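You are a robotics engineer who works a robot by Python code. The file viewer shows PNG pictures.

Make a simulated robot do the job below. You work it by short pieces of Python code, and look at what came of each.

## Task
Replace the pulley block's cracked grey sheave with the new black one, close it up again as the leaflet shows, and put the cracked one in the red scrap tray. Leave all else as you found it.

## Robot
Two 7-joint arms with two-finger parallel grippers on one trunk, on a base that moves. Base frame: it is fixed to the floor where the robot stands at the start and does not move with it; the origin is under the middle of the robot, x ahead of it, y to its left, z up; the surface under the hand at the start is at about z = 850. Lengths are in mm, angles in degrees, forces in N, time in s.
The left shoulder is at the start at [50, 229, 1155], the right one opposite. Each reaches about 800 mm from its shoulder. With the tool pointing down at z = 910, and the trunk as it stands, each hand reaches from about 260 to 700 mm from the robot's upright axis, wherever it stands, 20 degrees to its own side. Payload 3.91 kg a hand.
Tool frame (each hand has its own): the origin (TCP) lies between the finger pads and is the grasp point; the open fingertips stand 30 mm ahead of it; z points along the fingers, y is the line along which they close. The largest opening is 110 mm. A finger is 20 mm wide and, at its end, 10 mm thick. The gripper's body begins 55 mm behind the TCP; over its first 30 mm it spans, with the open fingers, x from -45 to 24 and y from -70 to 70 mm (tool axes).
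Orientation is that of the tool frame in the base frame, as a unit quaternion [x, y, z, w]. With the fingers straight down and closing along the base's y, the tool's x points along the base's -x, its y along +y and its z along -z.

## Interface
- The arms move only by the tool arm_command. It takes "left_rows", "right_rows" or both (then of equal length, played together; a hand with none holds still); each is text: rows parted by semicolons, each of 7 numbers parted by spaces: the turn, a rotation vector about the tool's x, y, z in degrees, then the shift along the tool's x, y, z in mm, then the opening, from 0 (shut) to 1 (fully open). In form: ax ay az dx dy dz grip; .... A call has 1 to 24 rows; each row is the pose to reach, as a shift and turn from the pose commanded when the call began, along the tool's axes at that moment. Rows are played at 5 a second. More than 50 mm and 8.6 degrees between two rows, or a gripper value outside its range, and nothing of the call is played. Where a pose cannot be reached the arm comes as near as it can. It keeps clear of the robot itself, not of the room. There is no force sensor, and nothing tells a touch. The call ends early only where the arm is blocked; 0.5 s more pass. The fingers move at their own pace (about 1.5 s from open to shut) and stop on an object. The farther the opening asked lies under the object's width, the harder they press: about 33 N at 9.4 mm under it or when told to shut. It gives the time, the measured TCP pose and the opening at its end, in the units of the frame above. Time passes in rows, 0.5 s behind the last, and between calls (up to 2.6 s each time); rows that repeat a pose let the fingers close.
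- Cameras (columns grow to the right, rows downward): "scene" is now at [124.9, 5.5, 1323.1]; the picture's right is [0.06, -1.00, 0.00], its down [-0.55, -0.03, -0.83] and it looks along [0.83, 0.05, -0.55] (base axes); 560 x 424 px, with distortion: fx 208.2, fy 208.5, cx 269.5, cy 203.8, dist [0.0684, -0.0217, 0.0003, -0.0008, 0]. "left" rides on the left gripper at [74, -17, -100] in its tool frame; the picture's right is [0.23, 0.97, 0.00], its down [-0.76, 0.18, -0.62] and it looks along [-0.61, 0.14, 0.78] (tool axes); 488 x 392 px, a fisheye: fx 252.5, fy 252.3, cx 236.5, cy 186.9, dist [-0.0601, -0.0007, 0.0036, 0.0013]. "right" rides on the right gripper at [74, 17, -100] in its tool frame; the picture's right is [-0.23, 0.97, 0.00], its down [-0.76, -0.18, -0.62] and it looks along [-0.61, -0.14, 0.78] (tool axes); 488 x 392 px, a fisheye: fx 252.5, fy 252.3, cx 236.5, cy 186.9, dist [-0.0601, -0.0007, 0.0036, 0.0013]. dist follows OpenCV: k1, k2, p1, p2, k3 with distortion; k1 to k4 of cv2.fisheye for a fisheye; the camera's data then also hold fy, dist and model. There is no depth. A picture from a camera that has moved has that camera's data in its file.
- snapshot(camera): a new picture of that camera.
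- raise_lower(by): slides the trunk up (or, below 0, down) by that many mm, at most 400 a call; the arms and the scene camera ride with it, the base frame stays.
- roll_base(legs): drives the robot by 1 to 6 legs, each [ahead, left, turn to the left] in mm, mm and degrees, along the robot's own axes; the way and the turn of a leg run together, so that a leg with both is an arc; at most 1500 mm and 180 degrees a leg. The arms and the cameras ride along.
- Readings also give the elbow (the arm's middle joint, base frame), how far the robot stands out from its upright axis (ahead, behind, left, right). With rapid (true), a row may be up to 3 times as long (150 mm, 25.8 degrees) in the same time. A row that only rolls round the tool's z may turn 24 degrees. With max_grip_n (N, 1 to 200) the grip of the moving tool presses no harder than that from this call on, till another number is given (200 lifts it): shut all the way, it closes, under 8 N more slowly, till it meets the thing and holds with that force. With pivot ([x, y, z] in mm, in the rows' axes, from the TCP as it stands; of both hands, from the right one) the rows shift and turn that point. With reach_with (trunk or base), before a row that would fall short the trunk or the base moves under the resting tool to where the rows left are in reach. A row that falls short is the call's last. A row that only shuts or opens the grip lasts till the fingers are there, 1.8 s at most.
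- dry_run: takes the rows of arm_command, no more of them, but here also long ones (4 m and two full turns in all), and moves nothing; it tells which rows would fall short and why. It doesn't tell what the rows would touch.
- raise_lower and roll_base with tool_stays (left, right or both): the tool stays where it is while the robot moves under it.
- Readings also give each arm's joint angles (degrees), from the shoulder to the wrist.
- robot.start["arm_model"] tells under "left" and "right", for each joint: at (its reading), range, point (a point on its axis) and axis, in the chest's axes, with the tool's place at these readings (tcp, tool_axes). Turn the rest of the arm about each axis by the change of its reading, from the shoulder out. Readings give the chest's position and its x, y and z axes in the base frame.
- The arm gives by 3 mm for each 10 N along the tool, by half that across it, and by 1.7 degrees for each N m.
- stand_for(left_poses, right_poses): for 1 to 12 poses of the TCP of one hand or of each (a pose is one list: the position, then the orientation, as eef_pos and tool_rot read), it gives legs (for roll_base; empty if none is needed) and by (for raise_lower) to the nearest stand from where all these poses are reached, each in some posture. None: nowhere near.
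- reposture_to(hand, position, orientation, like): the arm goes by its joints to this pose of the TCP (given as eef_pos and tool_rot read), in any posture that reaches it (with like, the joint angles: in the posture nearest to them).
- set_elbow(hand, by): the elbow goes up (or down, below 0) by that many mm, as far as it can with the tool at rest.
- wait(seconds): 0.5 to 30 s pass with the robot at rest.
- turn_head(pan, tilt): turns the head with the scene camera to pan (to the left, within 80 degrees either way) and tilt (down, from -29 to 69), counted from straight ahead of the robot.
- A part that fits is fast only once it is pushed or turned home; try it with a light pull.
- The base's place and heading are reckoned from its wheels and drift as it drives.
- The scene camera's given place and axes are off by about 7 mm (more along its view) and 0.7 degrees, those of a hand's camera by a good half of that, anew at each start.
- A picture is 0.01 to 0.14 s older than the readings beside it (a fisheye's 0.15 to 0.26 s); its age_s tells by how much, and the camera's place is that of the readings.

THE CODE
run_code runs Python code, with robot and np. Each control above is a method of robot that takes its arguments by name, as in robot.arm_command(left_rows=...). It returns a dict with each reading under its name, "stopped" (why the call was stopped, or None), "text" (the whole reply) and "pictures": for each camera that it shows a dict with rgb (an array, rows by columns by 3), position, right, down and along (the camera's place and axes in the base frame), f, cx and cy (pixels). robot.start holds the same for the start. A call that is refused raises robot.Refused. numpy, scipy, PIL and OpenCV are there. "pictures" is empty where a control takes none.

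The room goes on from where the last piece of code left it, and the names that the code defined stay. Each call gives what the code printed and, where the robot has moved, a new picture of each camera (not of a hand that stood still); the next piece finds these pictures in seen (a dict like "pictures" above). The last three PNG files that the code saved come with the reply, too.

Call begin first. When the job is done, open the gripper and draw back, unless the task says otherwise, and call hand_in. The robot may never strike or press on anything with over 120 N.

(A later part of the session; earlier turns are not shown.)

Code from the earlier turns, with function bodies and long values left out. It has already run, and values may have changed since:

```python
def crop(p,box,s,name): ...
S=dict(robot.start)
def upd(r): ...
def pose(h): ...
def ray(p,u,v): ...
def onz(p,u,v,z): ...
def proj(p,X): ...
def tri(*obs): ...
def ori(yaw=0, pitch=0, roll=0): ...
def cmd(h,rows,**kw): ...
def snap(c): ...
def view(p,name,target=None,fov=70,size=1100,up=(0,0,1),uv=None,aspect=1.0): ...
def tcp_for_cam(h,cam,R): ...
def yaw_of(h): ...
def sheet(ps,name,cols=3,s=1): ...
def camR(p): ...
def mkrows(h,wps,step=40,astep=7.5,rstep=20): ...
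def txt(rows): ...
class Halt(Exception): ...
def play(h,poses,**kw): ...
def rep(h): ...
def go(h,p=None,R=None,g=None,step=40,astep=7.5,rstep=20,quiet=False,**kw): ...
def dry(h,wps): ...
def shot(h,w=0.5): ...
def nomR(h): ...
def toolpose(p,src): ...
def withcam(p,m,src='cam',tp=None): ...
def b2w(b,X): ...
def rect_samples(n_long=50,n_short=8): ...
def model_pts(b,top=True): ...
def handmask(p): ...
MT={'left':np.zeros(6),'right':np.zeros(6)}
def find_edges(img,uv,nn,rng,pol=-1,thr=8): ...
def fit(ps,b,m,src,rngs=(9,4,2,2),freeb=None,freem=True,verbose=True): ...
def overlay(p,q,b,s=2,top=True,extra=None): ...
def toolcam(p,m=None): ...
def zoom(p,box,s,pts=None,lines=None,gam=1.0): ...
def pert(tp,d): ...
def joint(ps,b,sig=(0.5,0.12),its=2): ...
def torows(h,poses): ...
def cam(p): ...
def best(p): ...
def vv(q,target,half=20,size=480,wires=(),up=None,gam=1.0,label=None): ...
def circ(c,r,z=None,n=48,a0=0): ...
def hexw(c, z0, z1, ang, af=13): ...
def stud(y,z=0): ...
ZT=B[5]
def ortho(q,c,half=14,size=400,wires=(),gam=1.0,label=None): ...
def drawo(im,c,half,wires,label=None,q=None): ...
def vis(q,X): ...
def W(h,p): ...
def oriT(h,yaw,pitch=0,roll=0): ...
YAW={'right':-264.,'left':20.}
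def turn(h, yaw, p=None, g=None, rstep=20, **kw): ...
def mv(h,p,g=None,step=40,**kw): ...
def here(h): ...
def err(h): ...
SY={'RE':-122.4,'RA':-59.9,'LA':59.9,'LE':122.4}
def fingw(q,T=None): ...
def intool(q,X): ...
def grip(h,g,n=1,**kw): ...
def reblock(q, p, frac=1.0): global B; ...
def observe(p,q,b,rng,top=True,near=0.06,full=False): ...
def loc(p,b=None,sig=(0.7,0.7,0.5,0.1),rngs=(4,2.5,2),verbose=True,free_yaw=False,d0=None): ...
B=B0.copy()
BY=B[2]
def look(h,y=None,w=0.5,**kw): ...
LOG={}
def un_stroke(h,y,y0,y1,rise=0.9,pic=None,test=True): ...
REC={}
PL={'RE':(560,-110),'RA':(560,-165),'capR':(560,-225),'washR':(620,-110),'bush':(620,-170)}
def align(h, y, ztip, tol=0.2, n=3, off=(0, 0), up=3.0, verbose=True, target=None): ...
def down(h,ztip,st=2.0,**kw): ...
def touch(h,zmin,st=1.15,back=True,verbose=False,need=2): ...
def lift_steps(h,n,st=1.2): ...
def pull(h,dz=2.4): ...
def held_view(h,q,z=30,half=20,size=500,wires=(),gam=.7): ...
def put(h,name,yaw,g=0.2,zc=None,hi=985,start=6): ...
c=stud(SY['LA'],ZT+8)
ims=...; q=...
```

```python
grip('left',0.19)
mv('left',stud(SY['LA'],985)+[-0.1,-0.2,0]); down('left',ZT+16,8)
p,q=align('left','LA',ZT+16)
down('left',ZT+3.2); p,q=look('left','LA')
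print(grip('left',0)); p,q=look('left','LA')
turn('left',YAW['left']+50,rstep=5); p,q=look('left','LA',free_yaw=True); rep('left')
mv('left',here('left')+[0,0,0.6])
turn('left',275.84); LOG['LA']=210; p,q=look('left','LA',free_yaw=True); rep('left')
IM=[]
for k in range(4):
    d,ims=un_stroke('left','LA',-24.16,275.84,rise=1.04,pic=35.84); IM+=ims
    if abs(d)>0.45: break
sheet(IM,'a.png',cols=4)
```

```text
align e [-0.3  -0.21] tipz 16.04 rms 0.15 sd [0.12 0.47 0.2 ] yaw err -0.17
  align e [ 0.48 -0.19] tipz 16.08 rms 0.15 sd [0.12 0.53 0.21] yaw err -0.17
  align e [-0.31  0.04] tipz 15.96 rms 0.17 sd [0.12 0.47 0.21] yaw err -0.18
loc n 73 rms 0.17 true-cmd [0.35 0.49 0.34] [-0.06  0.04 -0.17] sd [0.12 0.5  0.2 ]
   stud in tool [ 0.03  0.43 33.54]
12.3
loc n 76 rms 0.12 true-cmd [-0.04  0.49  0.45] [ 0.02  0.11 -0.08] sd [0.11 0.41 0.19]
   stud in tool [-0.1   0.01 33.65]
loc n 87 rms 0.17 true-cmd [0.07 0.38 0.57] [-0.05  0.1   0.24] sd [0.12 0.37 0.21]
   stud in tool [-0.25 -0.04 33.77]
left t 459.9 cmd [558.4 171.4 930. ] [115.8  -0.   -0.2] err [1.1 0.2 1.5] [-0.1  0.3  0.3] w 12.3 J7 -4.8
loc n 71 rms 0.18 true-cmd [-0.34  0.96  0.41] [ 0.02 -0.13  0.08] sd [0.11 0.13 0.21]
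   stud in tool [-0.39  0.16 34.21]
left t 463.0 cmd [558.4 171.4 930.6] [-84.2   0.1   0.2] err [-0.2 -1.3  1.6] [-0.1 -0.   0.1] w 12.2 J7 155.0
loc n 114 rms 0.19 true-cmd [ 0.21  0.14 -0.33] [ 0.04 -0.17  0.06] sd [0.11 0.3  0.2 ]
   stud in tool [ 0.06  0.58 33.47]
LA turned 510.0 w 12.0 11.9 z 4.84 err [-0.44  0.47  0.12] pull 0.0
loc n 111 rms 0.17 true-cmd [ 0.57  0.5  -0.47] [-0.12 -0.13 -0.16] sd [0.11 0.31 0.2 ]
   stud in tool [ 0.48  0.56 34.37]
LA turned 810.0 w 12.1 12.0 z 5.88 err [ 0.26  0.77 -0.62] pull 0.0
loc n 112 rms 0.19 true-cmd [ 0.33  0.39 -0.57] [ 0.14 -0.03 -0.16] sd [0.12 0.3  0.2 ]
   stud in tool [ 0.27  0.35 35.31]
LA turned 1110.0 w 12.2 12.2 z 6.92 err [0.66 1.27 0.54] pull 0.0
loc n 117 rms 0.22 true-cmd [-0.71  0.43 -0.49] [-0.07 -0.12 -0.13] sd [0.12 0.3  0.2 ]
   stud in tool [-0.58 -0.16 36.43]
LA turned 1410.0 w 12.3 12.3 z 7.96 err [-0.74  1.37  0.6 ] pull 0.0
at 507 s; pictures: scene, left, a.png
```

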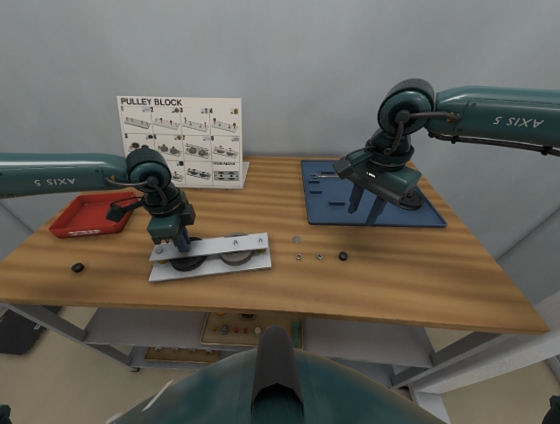

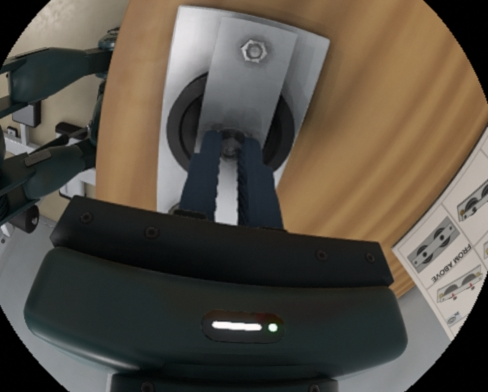

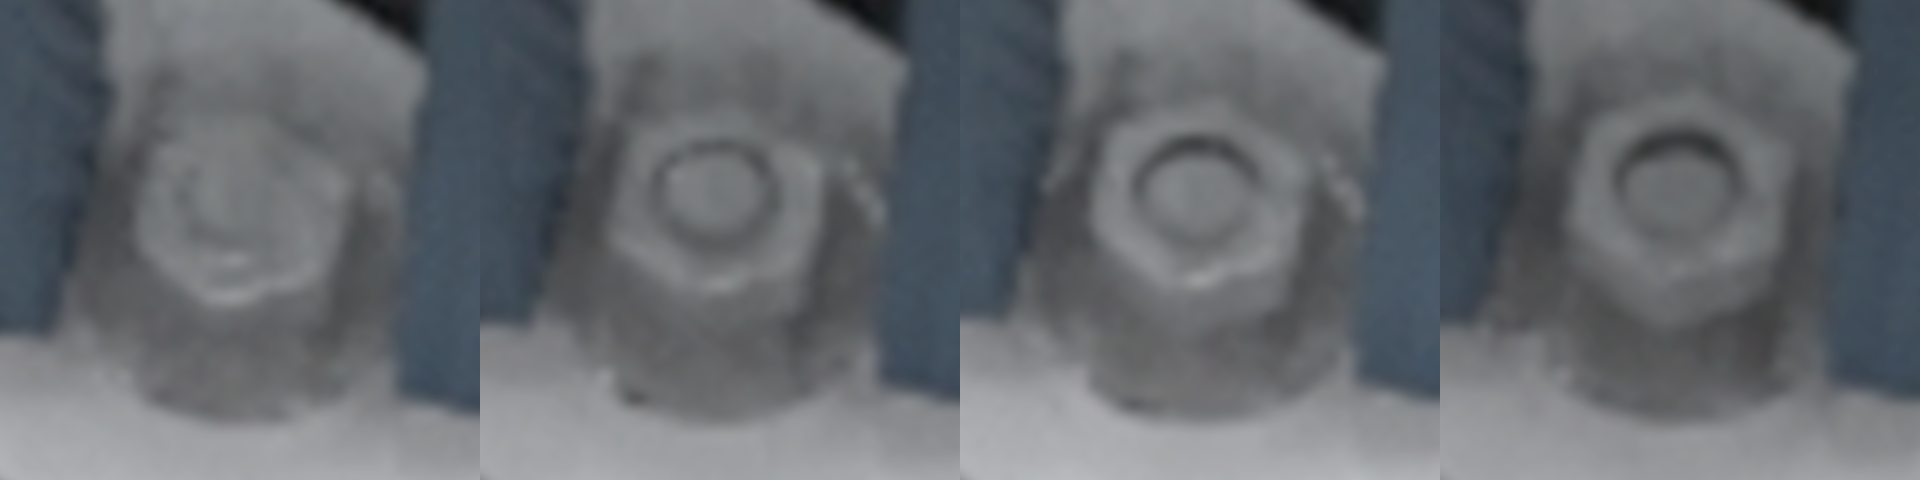

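```python
IM=[]
for k in range(3):
    d,ims=un_stroke('left','LA',-24.16,275.84,rise=1.04,pic=35.84); IM+=ims
    if abs(d)>0.45: break
if abs(d)>0.45:
    REC['LA_off']=(here('left').copy(),YAW['left'])
    mv('left',here('left')+[0,0,12],step=2); print(err('left'))
    p,q=look('left','LA'); ims=[held_view('left',q)]
    if S['left_grip_width']>11 and intool(q,stud(SY['LA'],ZT))[2]>48:
        mv('left',here('left')+[0,0,25])
        ims+=put('left','LA',65.84)
    sheet(ims,'a.png',cols=4)
print(S['chest position'],S['robot x, y, heading'])
```

```text
loc n 115 rms 0.22 true-cmd [-0.6   0.47 -1.22] [ 0.1   0.01 -0.08] sd [0.12 0.31 0.2 ]
   stud in tool [-0.47 -0.26 36.74]
LA turned 1710.0 w 12.4 12.3 z 9.0 err [ 0.46  1.17 -1.24] pull 0.0
loc n 118 rms 0.18 true-cmd [-0.55  0.47 -0.86] [ 0.02 -0.25  0.01] sd [0.12 0.3  0.2 ]
   stud in tool [-0.32 -0.09 38.14]
LA turned 2010.0 w 12.3 12.2 z 10.04 err [-0.84  0.47  0.82] pull 2.5
[-0.54  0.77  0.12]
loc n 78 rms 0.18 true-cmd [-1.15  0.94 -0.23] [-0.13  0.03  0.06] sd [0.13 0.15 0.23]
   stud in tool [-0.33  1.08 51.81]
LA touch at 0.25
[128.7, -42.1, 1170.2] [133.7, -41.7, -0.4]
at 555 s; pictures: scene, left, a.png
```

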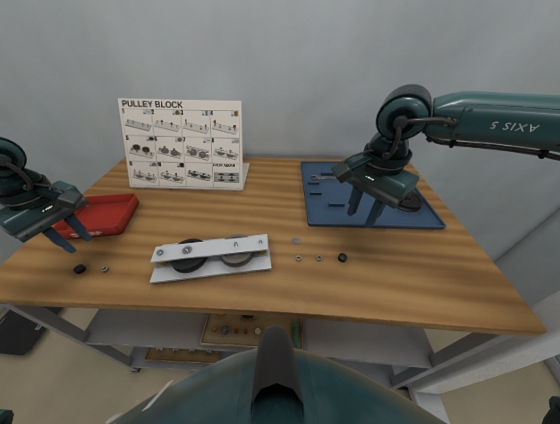

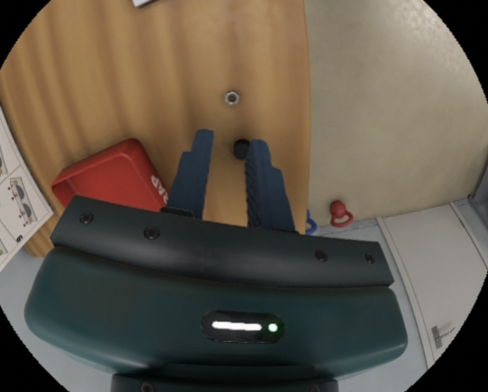

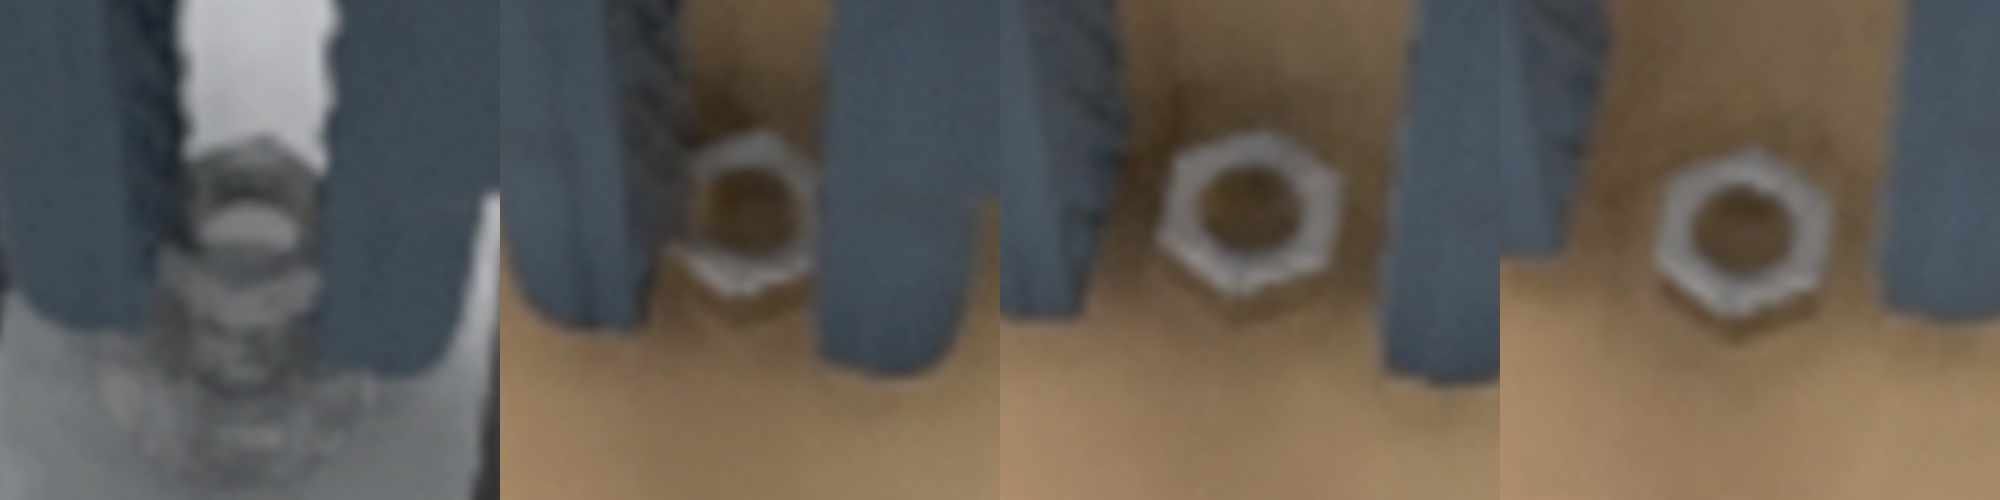

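```python
grip('left',0.29)
turn('left',35.84)
mv('left',stud(SY['LA'],985)+[0.4,-0.4,0]); down('left',ZT+16,8)
p,q=align('left','LA',ZT+16)
c=stud(SY['LA'],ZT+2); ims=[vv(q,c,22,500,wires=[circ(c,12),circ(c,3,ZT+12)],gam=.8)]
down('left',ZT+3.5); z=touch('left',ZT-3,need=1,back=False,verbose=True); print(z-ZT)
down('left',z+0.15); p,q=look('left','LA')
print(grip('left',0,max_grip_n=20)); print(grip('left',0)); p,q=look('left','LA'); ims+=[held_view('left',q)]
REC['washL_on']=(here('left').copy(),YAW['left'])
mv('left',here('left')+[0,0,19],step=1.4); p,q=look('left','LA'); ims+=[held_view('left',q)]; print(S['left_grip_width'])
if 20<S['left_grip_width']<24: ims+=put('left','washL',35.84,g=0.3)
grip('left',0.19,max_grip_n=200)
sheet(ims,'a.png',cols=3)
```

```text
align e [-0.04  0.18] tipz 15.27 rms 0.21 sd [0.13 0.33 0.21] yaw err -0.20
899.5 [ 2.4  0.9 -1.7]
898.3 [ 0.  -1.4 -0.5]
897.2 [-0.3  0.2 -0.5]
896.0 [0. 0. 0.]
0.05000000000006821
loc n 105 rms 0.17 true-cmd [-0.24  0.53 -0.15] [ 0.15 -0.31 -0.19] sd [0.11 0.3  0.19]
   stud in tool [ 0.39  0.02 30.05]
21.5
21.5
loc n 110 rms 0.20 true-cmd [-0.18  0.45 -0.15] [ 0.13 -0.24 -0.21] sd [0.11 0.3  0.19]
   stud in tool [ 0.35  0.11 30.05]
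loc n 120 rms 0.17 true-cmd [-0.44  0.65 -0.07] [ 0.12 -0.33 -0.18] sd [0.13 0.3  0.21]
   stud in tool [ 0.41 -0.15 49.13]
21.5
washL touch at -0.9
at 592 s; pictures: scene, left, a.png
```

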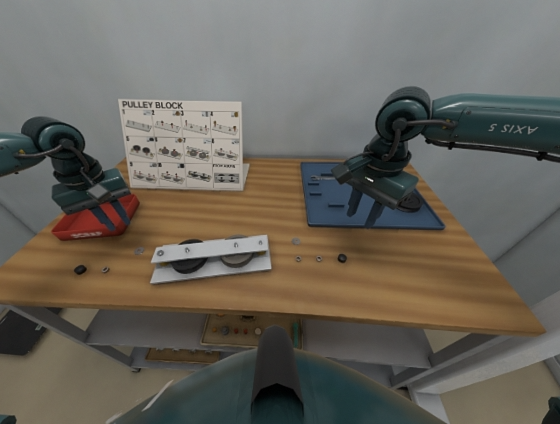

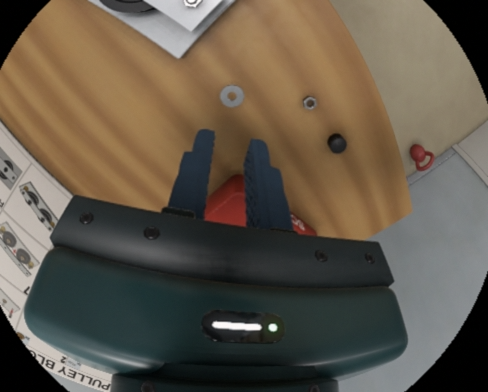

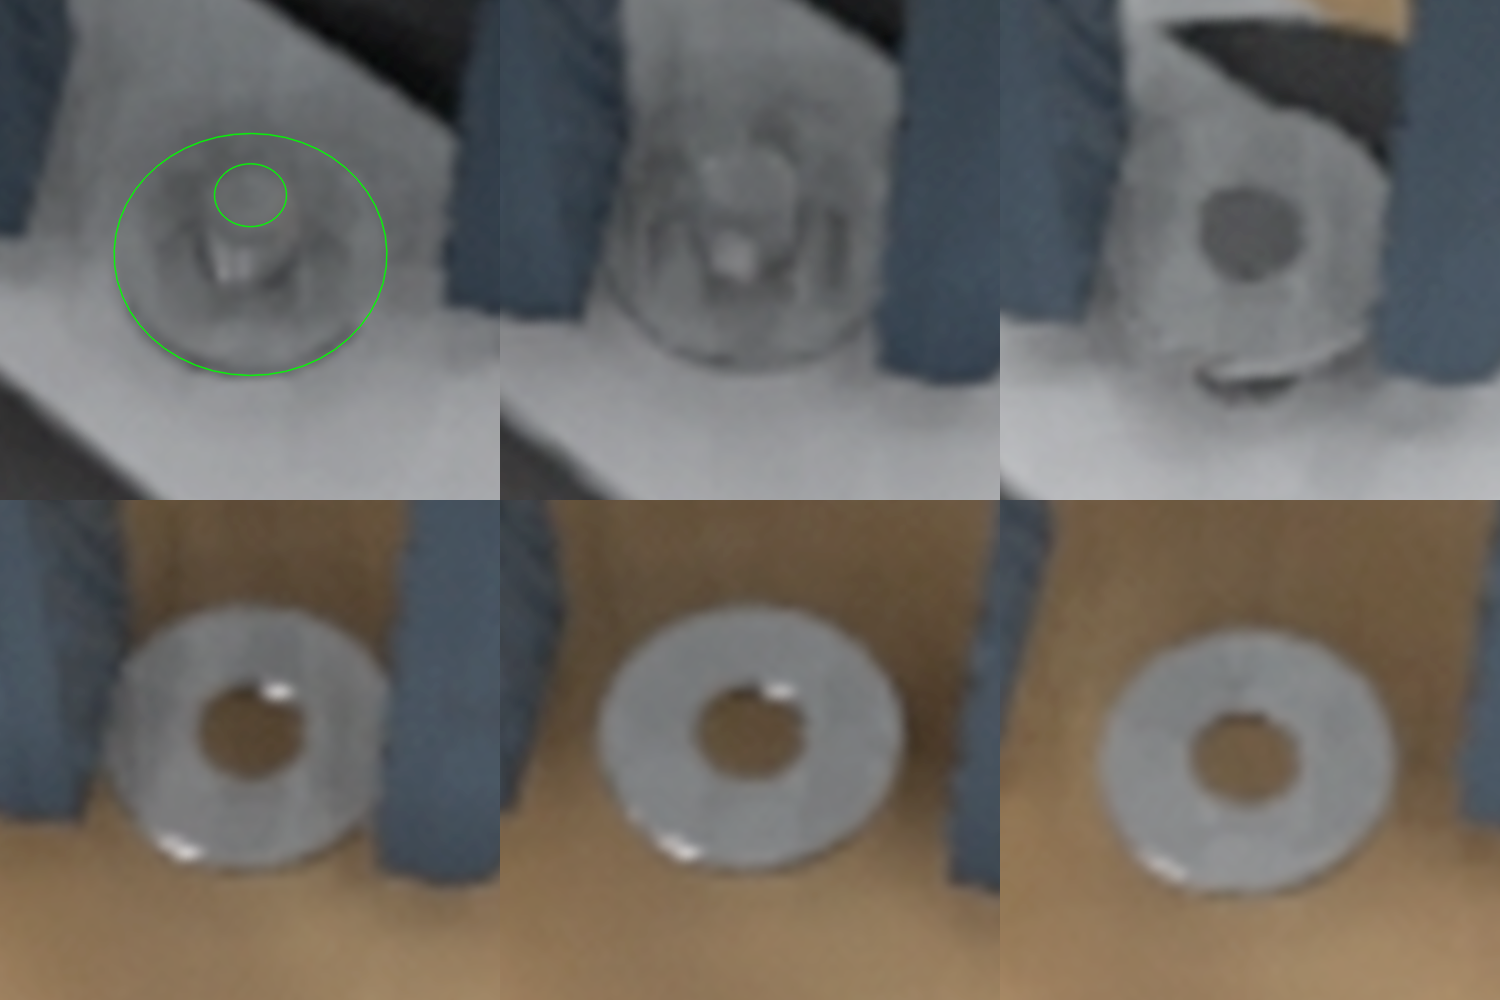

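```python
turn('left',65.84)
mv('left',stud(SY['LE'],985)+[0.2,-0.4,0]); down('left',ZT+14,8)
p,q=align('left','LE',ZT+14)
down('left',ZT+1.2); p,q=look('left','LE')
print(grip('left',0)); p,q=look('left','LE')
turn('left',YAW['left']+50,rstep=5); p,q=look('left','LE',free_yaw=True); rep('left')
mv('left',here('left')+[0,0,0.6])
turn('left',275.84); LOG['LE']=210; rep('left')
IM=[]
for k in range(7):
    d,ims=un_stroke('left','LE',-24.16,275.84,rise=1.04,pic=35.84); IM+=ims
    if abs(d)>0.45: break
sheet(IM,'a.png',cols=3)
```

```text
align e [-0.02  0.32] tipz 14.10 rms 0.11 sd [0.12 0.26 0.22] yaw err -0.09
  align e [0.1  0.34] tipz 14.01 rms 0.14 sd [0.12 0.27 0.22] yaw err -0.08
  align e [ 0.07 -0.28] tipz 14.18 rms 0.11 sd [0.12 0.26 0.22] yaw err -0.10
loc n 66 rms 0.12 true-cmd [-0.27 -0.42  0.7 ] [ 0.07 -0.12 -0.08] sd [0.11 0.26 0.2 ]
   stud in tool [-0.09  0.12 31.9 ]
12.3
loc n 68 rms 0.12 true-cmd [-0.58 -0.18  0.69] [ 0.07 -0.09  0.02] sd [0.11 0.27 0.19]
   stud in tool [-0.   -0.28 31.89]
loc n 76 rms 0.20 true-cmd [-0.19 -0.67  1.15] [ 0.17 -0.1   0.11] sd [0.13 0.26 0.21]
   stud in tool [-0.35 -0.02 32.35]
left t 605.3 cmd [552.2 234.5 928. ] [115.8  -0.   -0.2] err [ 0.2 -2.1  1.7] [0.  0.2 0.2] w 12.3 J7 -13.7
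left t 607.6 cmd [552.2 234.5 928.6] [-84.2   0.1   0.2] err [ 0.7 -0.1  2.4] [-0.3  0.3  0.2] w 12.3 J7 145.6
loc n 83 rms 0.49 true-cmd [-0.12  0.17 -0.41] [ 0.26 -0.04 -0.03] sd [0.14 0.22 0.27]
   stud in tool [ 0.48 -0.35 31.39]
LE turned 510.0 w 12.1 12.0 z 2.84 err [-2.39  0.04  0.12] pull 0.0
loc n 83 rms 0.46 true-cmd [-0.19  0.43 -0.59] [ 0.24 -0.07  0.09] sd [0.14 0.22 0.25]
   stud in tool [ 0.58 -0.59 32.25]
LE turned 810.0 w 12.1 12.0 z 3.88 err [-1.29  0.14  1.28] pull 0.0
loc n 83 rms 0.44 true-cmd [-0.42  0.3  -0.36] [ 0.02 -0.12 -0.03] sd [0.14 0.23 0.26]
   stud in tool [ 0.27 -0.51 33.52]
LE turned 1110.0 w 12.3 12.2 z 4.92 err [-0.19  0.14  1.34] pull 0.0
loc n 84 rms 0.35 true-cmd [-0.71  0.08 -0.16] [ 0.21 -0.28  0.09] sd [0.14 0.22 0.27]
   stud in tool [ 0.05 -0.53 34.76]
LE turned 1410.0 w 12.4 12.3 z 5.96 err [-1.79 -0.96  0.7 ] pull 0.0
loc n 83 rms 0.46 true-cmd [-0.06 -0.29 -0.46] [ 0.29 -0.16  0.05] sd [0.14 0.23 0.28]
   stud in tool [ 0.34  0.07 35.5 ]
LE turned 1710.0 w 12.1 12.0 z 7.0 err [-0.49  0.44  0.46] pull 0.0
loc n 83 rms 0.41 true-cmd [-0.49  0.56 -0.75] [-0.04 -0.16 -0.  ] sd [0.14 0.23 0.27]
   stud in tool [ 0.37 -0.71 36.25]
LE turned 2010.0 w 12.4 12.3 z 8.04 err [-0.99  0.74 -0.78] pull 1.1
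at 675 s; pictures: scene, left, a.png
```

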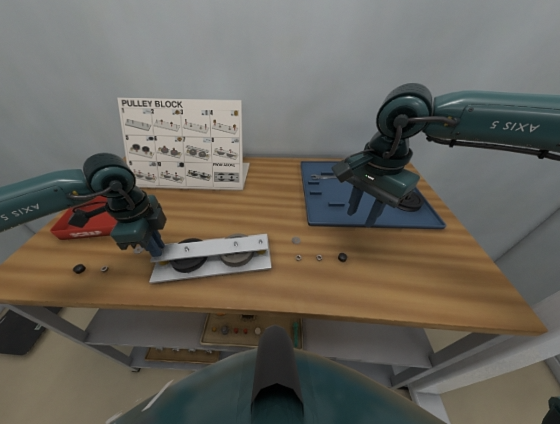

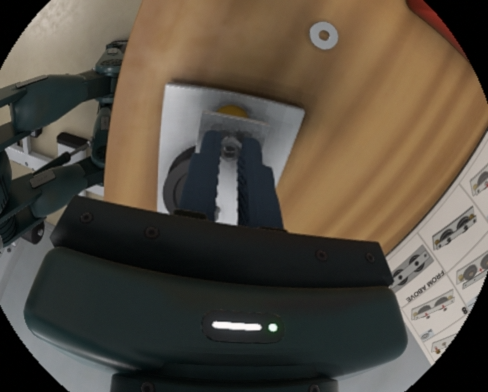

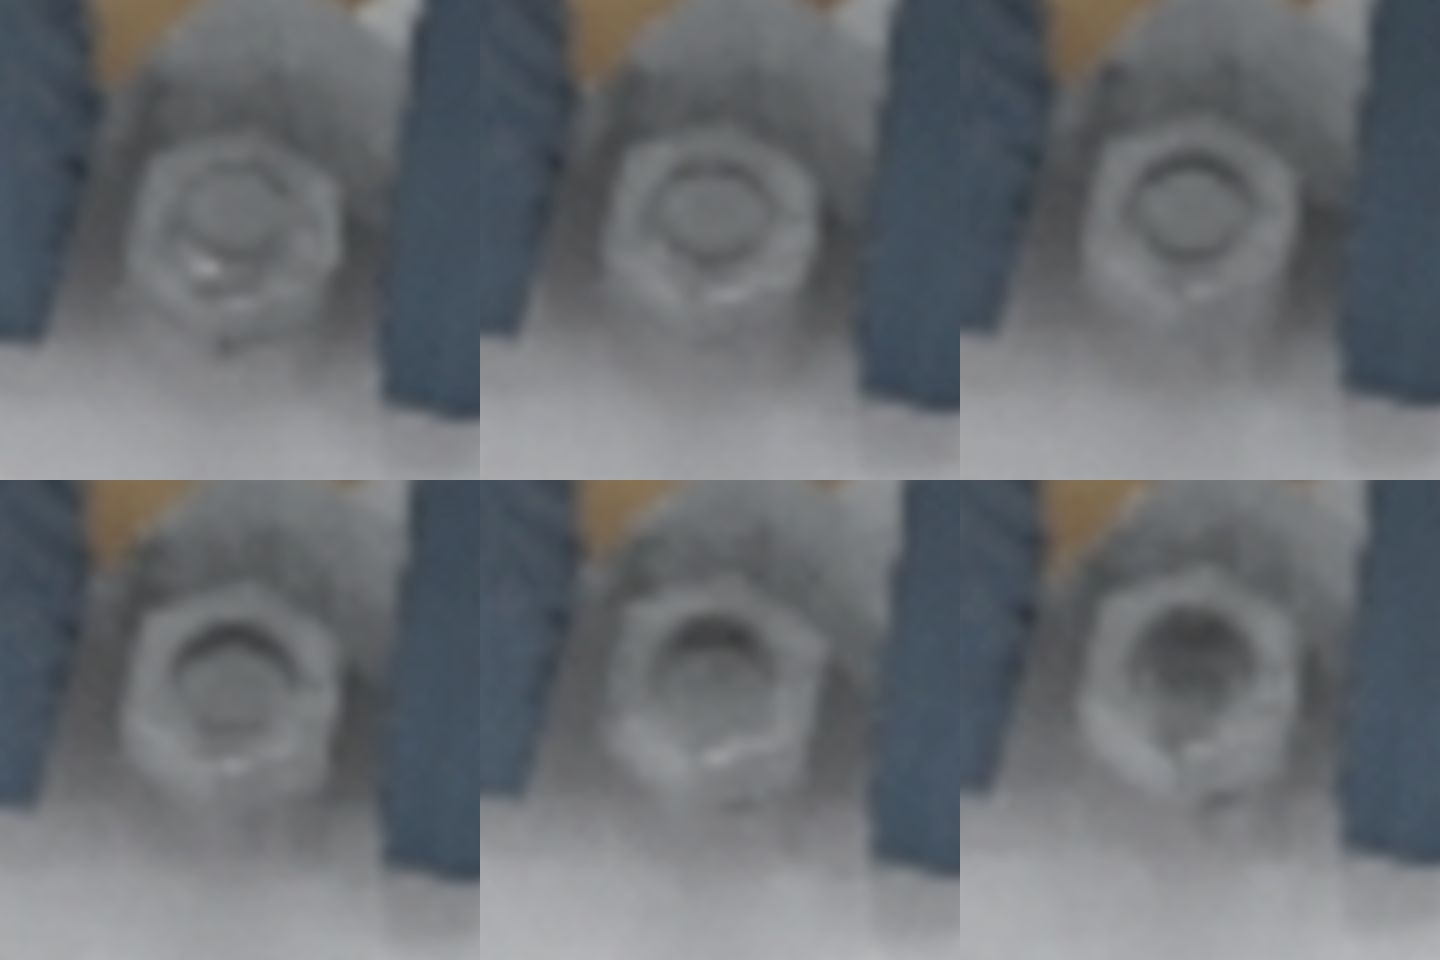

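```python
REC['LE_off']=(here('left').copy(),YAW['left'])
print(lift_steps('left',3))
mv('left',here('left')+[0,0,9],step=2); print(err('left'))
p,q=look('left','LE'); ims=[held_view('left',q)]
if S['left_grip_width']>11 and intool(q,stud(SY['LE'],ZT))[2]>47:
    mv('left',here('left')+[0,0,25])
    ims+=put('left','LE',65.84)
    V=[]
    for y,pp in((5.84,[600,110,975]),(65.84,[566,130,985]),(185.84,[530,110,975])):
        turn('left',y,p=pp,g=0.75); V.append(shot('left'))
    Bn,_=fit(V,B,MT['left'],'tcp',rngs=(3,2,2),freeb=[0,1,2,9,10,11],freem=False)
    for k in SY:
        q=loc(V[0],b=Bn); c=b2w(Bn,[0,SY[k],ZT])[0]; ims.append(ortho(q,c,12,500,wires=[circ(c,4),circ(c,4.5)]))
sheet(ims,'a.png',cols=4)
```

```text
[np.float64(1.4), np.float64(3.3), np.float64(4.2)]
[-0.49  0.64  0.82]
loc n 37 rms 0.17 true-cmd [-0.44  0.4   0.27] [ 0.01 -0.15  0.01] sd [0.2  0.54 0.29]
   stud in tool [-0.66 -0.04 50.91]
LE touch at -0.9
tcp b [565.02 111.08   5.84 279.4   43.96 897.14 288.99 109.36 862.76   0.54  -0.18  -0.02] m [ 2.36  3.68 -7.09 -0.1  -0.05  0.53] 
  rms [0.45 0.37 0.6 ] [138, 140, 126]
loc n 188 rms 0.15 true-cmd [-0.64 -0.51  0.87] [-0.15  0.03  0.02] sd [0.15 0.28 0.15]
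loc n 188 rms 0.15 true-cmd [-0.64 -0.51  0.87] [-0.15  0.03  0.02] sd [0.15 0.28 0.15]
loc n 188 rms 0.15 true-cmd [-0.64 -0.51  0.87] [-0.15  0.03  0.02] sd [0.15 0.28 0.15]
loc n 188 rms 0.15 true-cmd [-0.64 -0.51  0.87] [-0.15  0.03  0.02] sd [0.15 0.28 0.15]
at 713 s; pictures: scene, left, a.png
```

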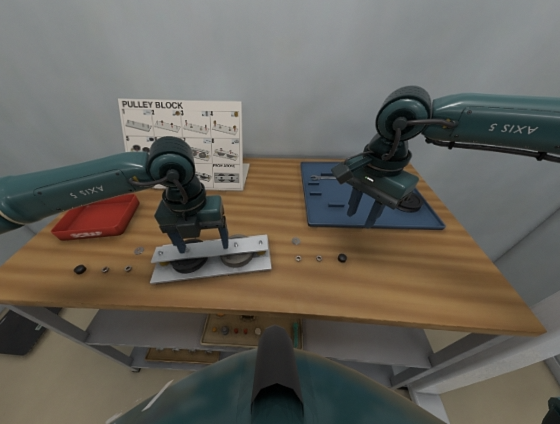

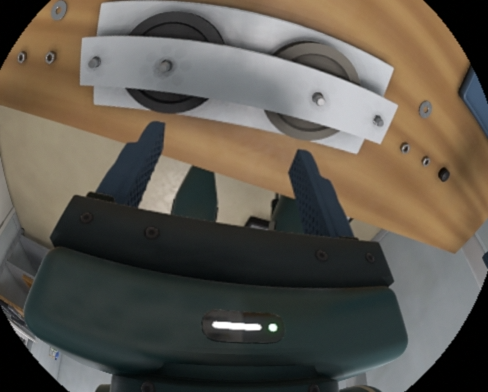

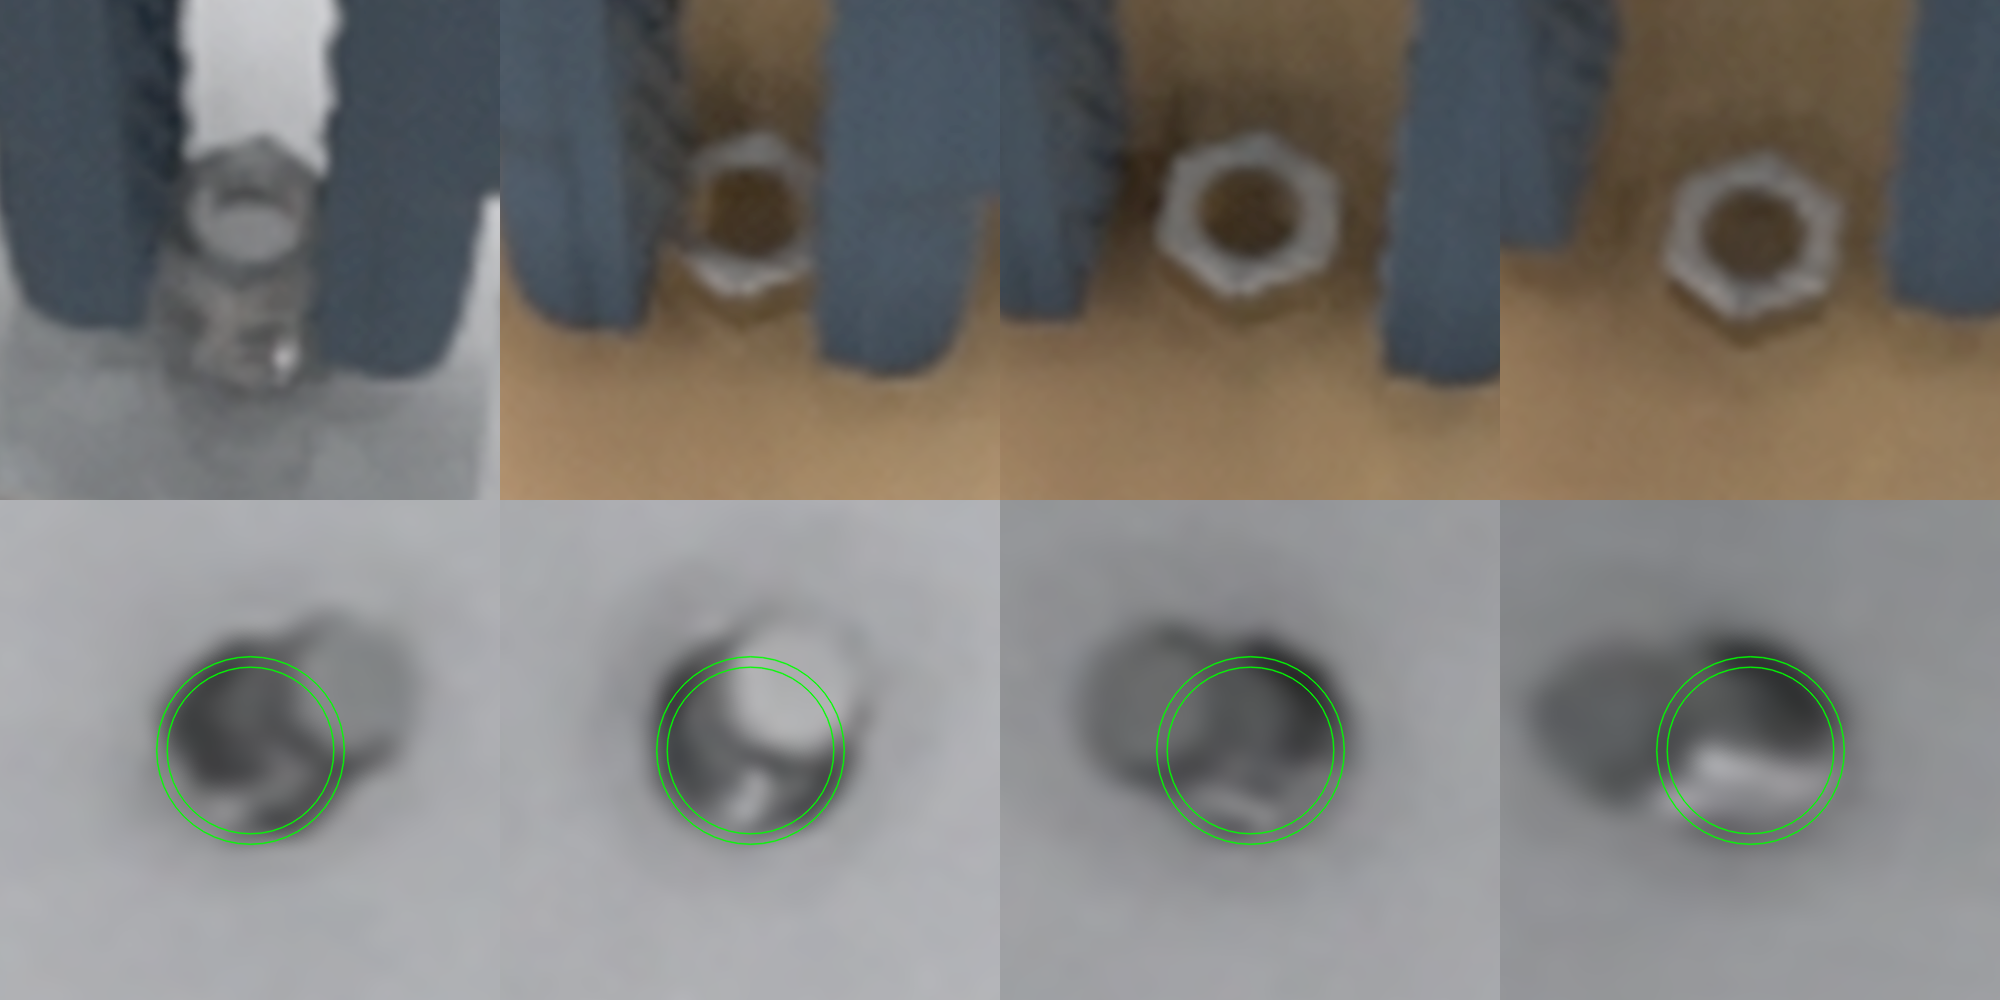

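```python
B=Bn.copy()
turn('left',95.84,p=stud(0,975),g=0.55); down('left',ZT+12,8)
p,q=align('left',None,ZT+12,target=b2w(B,[0.2,0,0])[0],n=2)
down('left',ZT-8); p,q=look('left'); print(intool(q,stud(0,ZT)))
print(grip('left',0)); p,q=look('left'); print(intool(q,stud(0,ZT))); rep('left')
REC['plate_on']=(here('left').copy(),YAW['left'],p,q)
sheet([overlay(p,q,B,3)],'a.png',cols=1)
```

```text
align e [-0.19 -0.13] tipz 12.98 rms 0.24 sd [0.15 1.19 0.21] yaw err -0.09
loc n 68 rms 0.21 true-cmd [0.26 1.47 1.43] [ 0.12  0.32 -0.05] sd [0.1 0.7 0.2]
[ 1.5   0.28 23.42]
43.7
loc n 55 rms 0.36 true-cmd [0.62 1.48 1.63] [ 0.12  0.36 -0.01] sd [0.12 0.7  0.22]
[ 1.48  0.63 23.63]
left t 722.2 cmd [564.3 112.1 918.8] [95.8 -0.1 -0.2] err [0.7 0.4 2.5] [0.  0.3 0. ] w 43.7 J7 -19.2
at 722 s; pictures: scene, left, a.png
```

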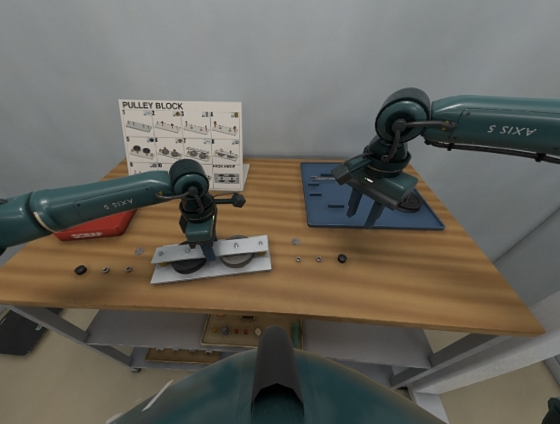

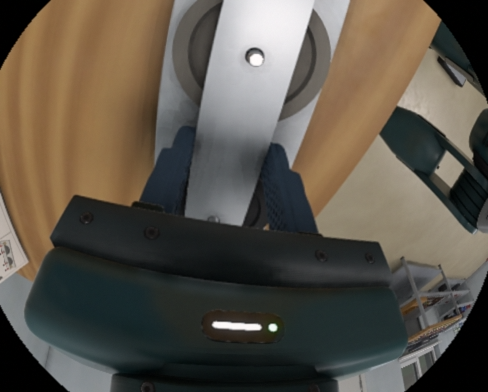

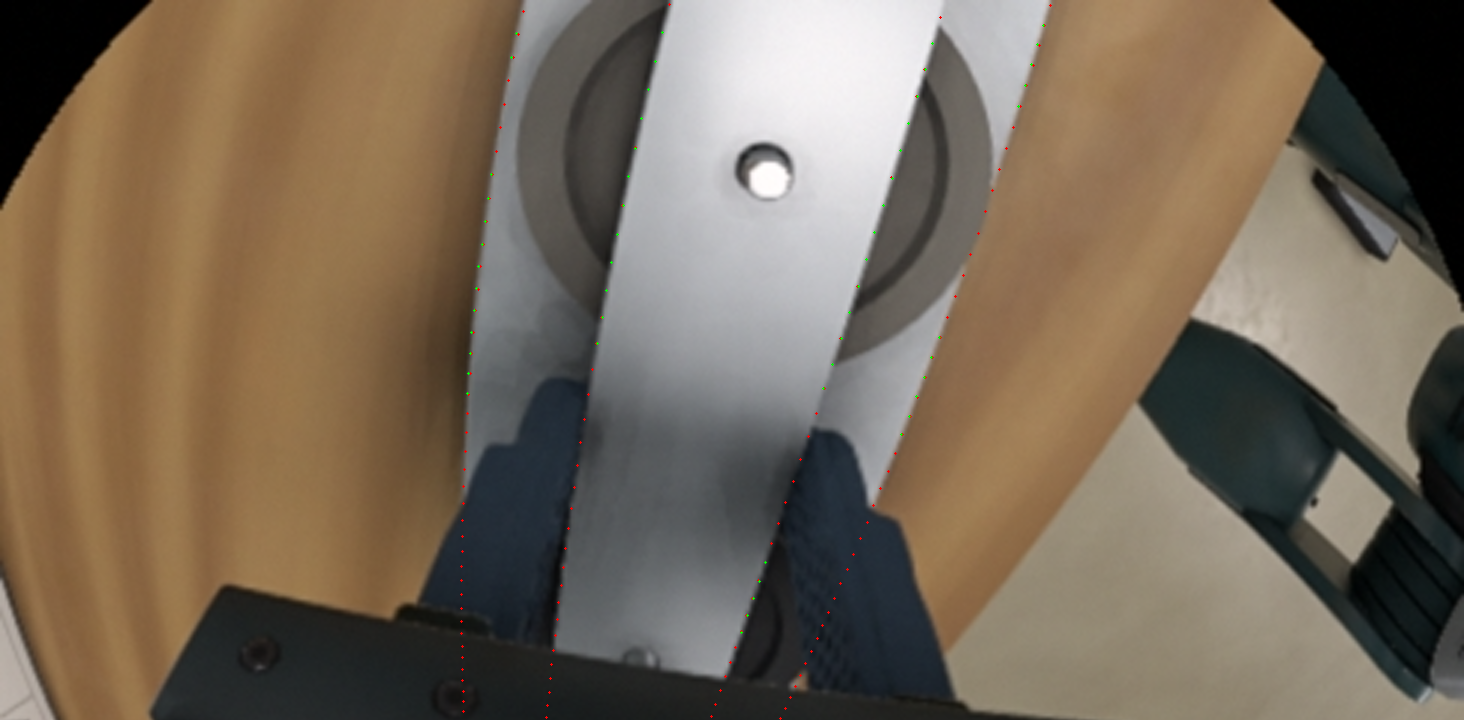

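```python
PLREF=[(0,p,here('left').copy())]
z0=here('left')[2]
for dz in(4,9,14,20):
    x=here('left'); mv('left',[x[0],x[1],z0+dz],step=1.3); PLREF.append((dz,shot('left'),here('left').copy())); print(dz,err('left'),S['left_grip_width'])
sheet([zoom(p,(215,20,295,100),5) for _,p,_ in PLREF],'a.png',cols=5)
sc=snap('scene'); crop(sc,(130,200,300,300),8,'b.png')
```

```text
4 [ 0.88 -1.08  0.96] 43.7
9 [ 0.28 -0.48  0.06] 43.7
14 [0.48 0.42 0.66] 43.7
20 [0.68 0.82 1.56] 43.7
at 729 s; pictures: scene, left, a.png, b.png
```

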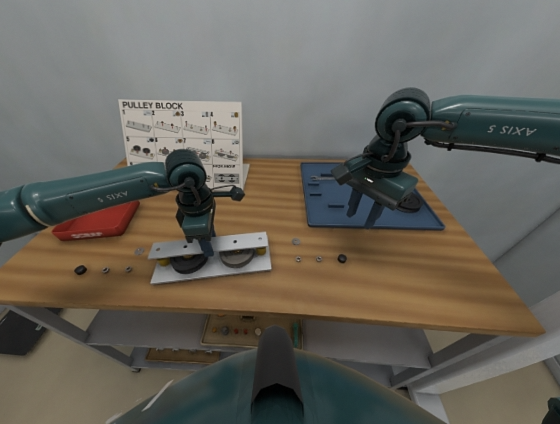

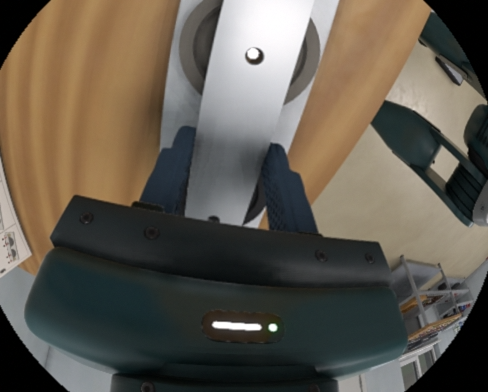

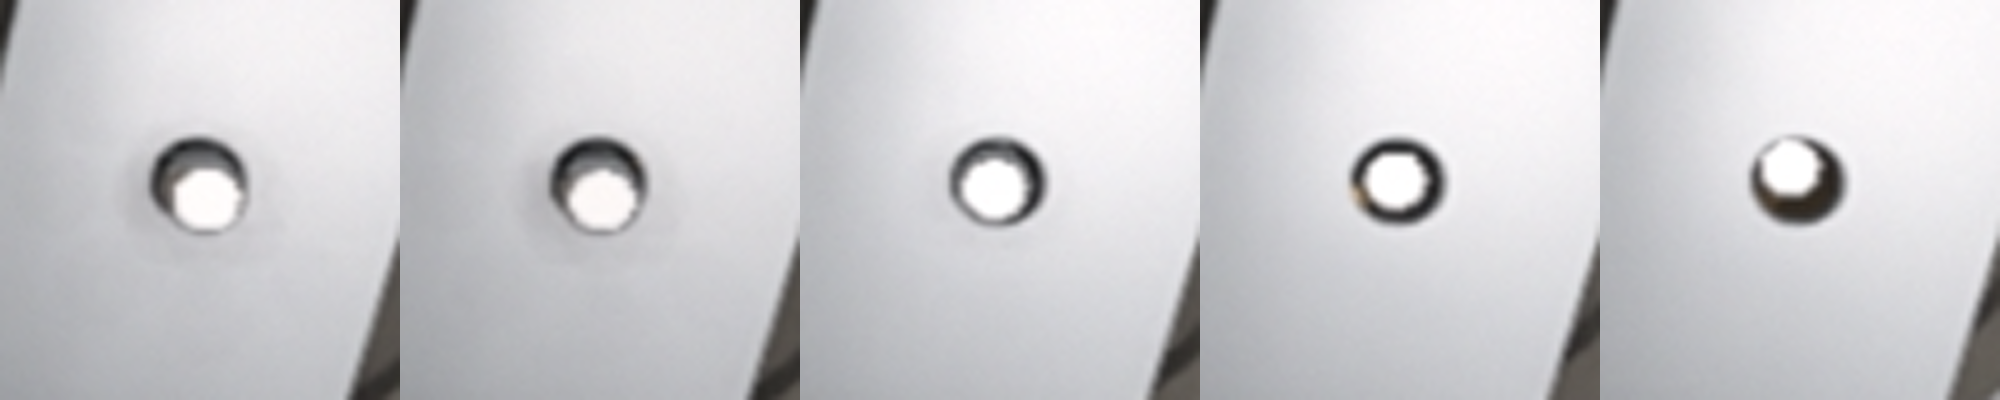

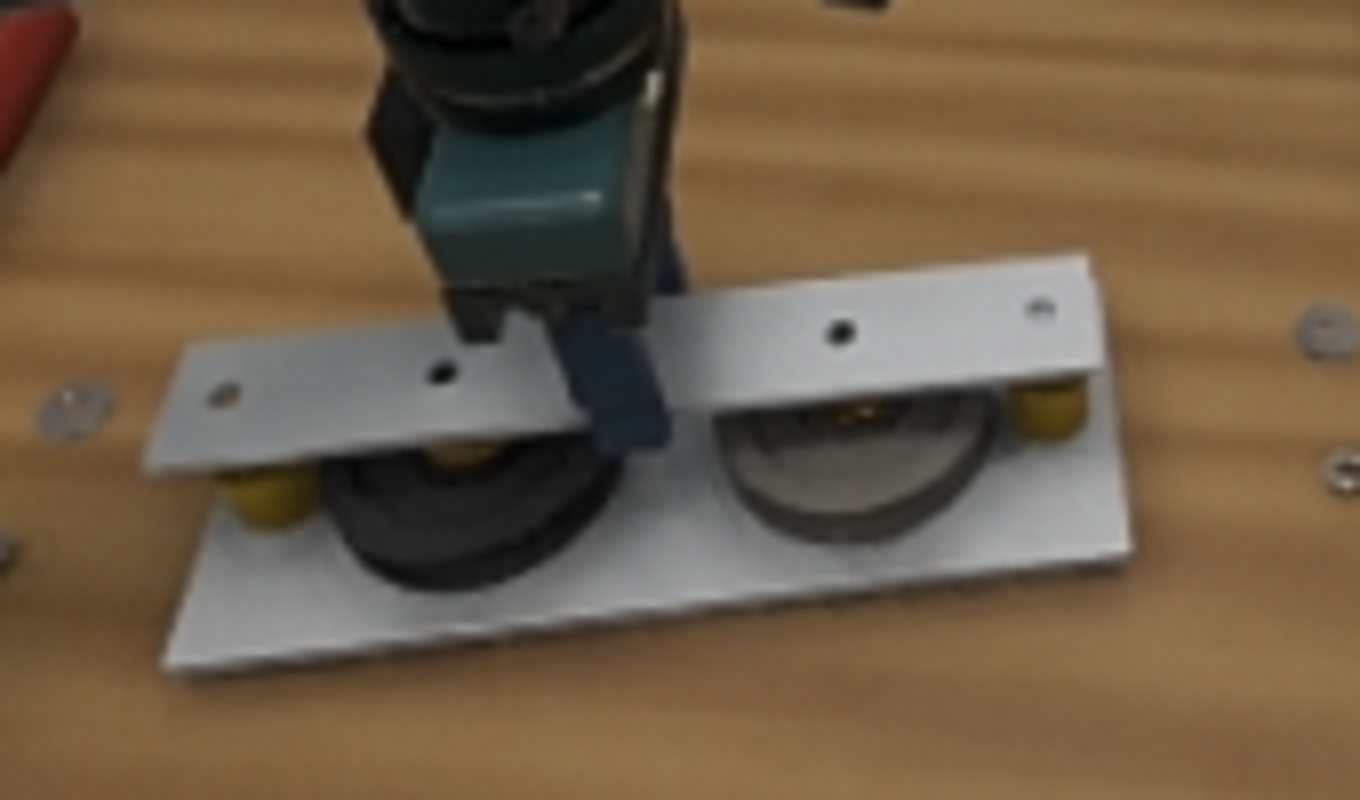

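```python
x=here('left'); mv('left',[x[0],x[1],1020],step=15); mv('left',[540,400,1030],step=25); rep('left')
TOP=False
V=[]
turn('right',-54.16,p=[565,-50,1010],g=1.0)
for y,pp in((5.84,[600,60,965]),(-84.16,[571,40,965]),(-174.16,[540,55,965])):
    turn('right',y,p=pp); V.append(shot('right'))
VQ=[loc(p) for p in V]
turn('right',-264.16,p=[580,-10,1000]); go('right',[575,40,965],ori(96,50)); V.append(shot('right')); VQ.append(loc(V[-1]))
c=stud(SY['RA'],ZT-5)
sheet([vv(q,c,60,800) for q in VQ],'a.png',cols=2)
```

```text
left t 734.1 cmd [ 539.2  401.  1029.7] [95.8 -0.1 -0.2] err [-0.8 -1.1  0.7] [0.  0.3 0. ] w 43.7 J7 -63.0
loc n 86 rms 0.13 true-cmd [-0.99  0.36 -0.01] [ 0.08  0.14 -0.04] sd [0.19 0.28 0.18]
loc n 64 rms 0.11 true-cmd [-0.45 -0.25  1.01] [0.   0.02 0.01] sd [0.2  0.33 0.23]
loc n 89 rms 0.08 true-cmd [-1.01  0.18  0.6 ] [ 0.02  0.38 -0.02] sd [0.19 0.26 0.2 ]
right t 749.9 cmd [575.  40. 965.] [ 96. -50.   0.] err [-0.9  0.2 -0.5] [0.2 0.1 0.2] w 109.8 J7 132.8
loc n 49 rms 0.15 true-cmd [-1.16 -0.56  0.75] [0.11 0.19 0.05] sd [0.24 0.7  0.16]
at 750 s; pictures: scene, right, left, a.png
```

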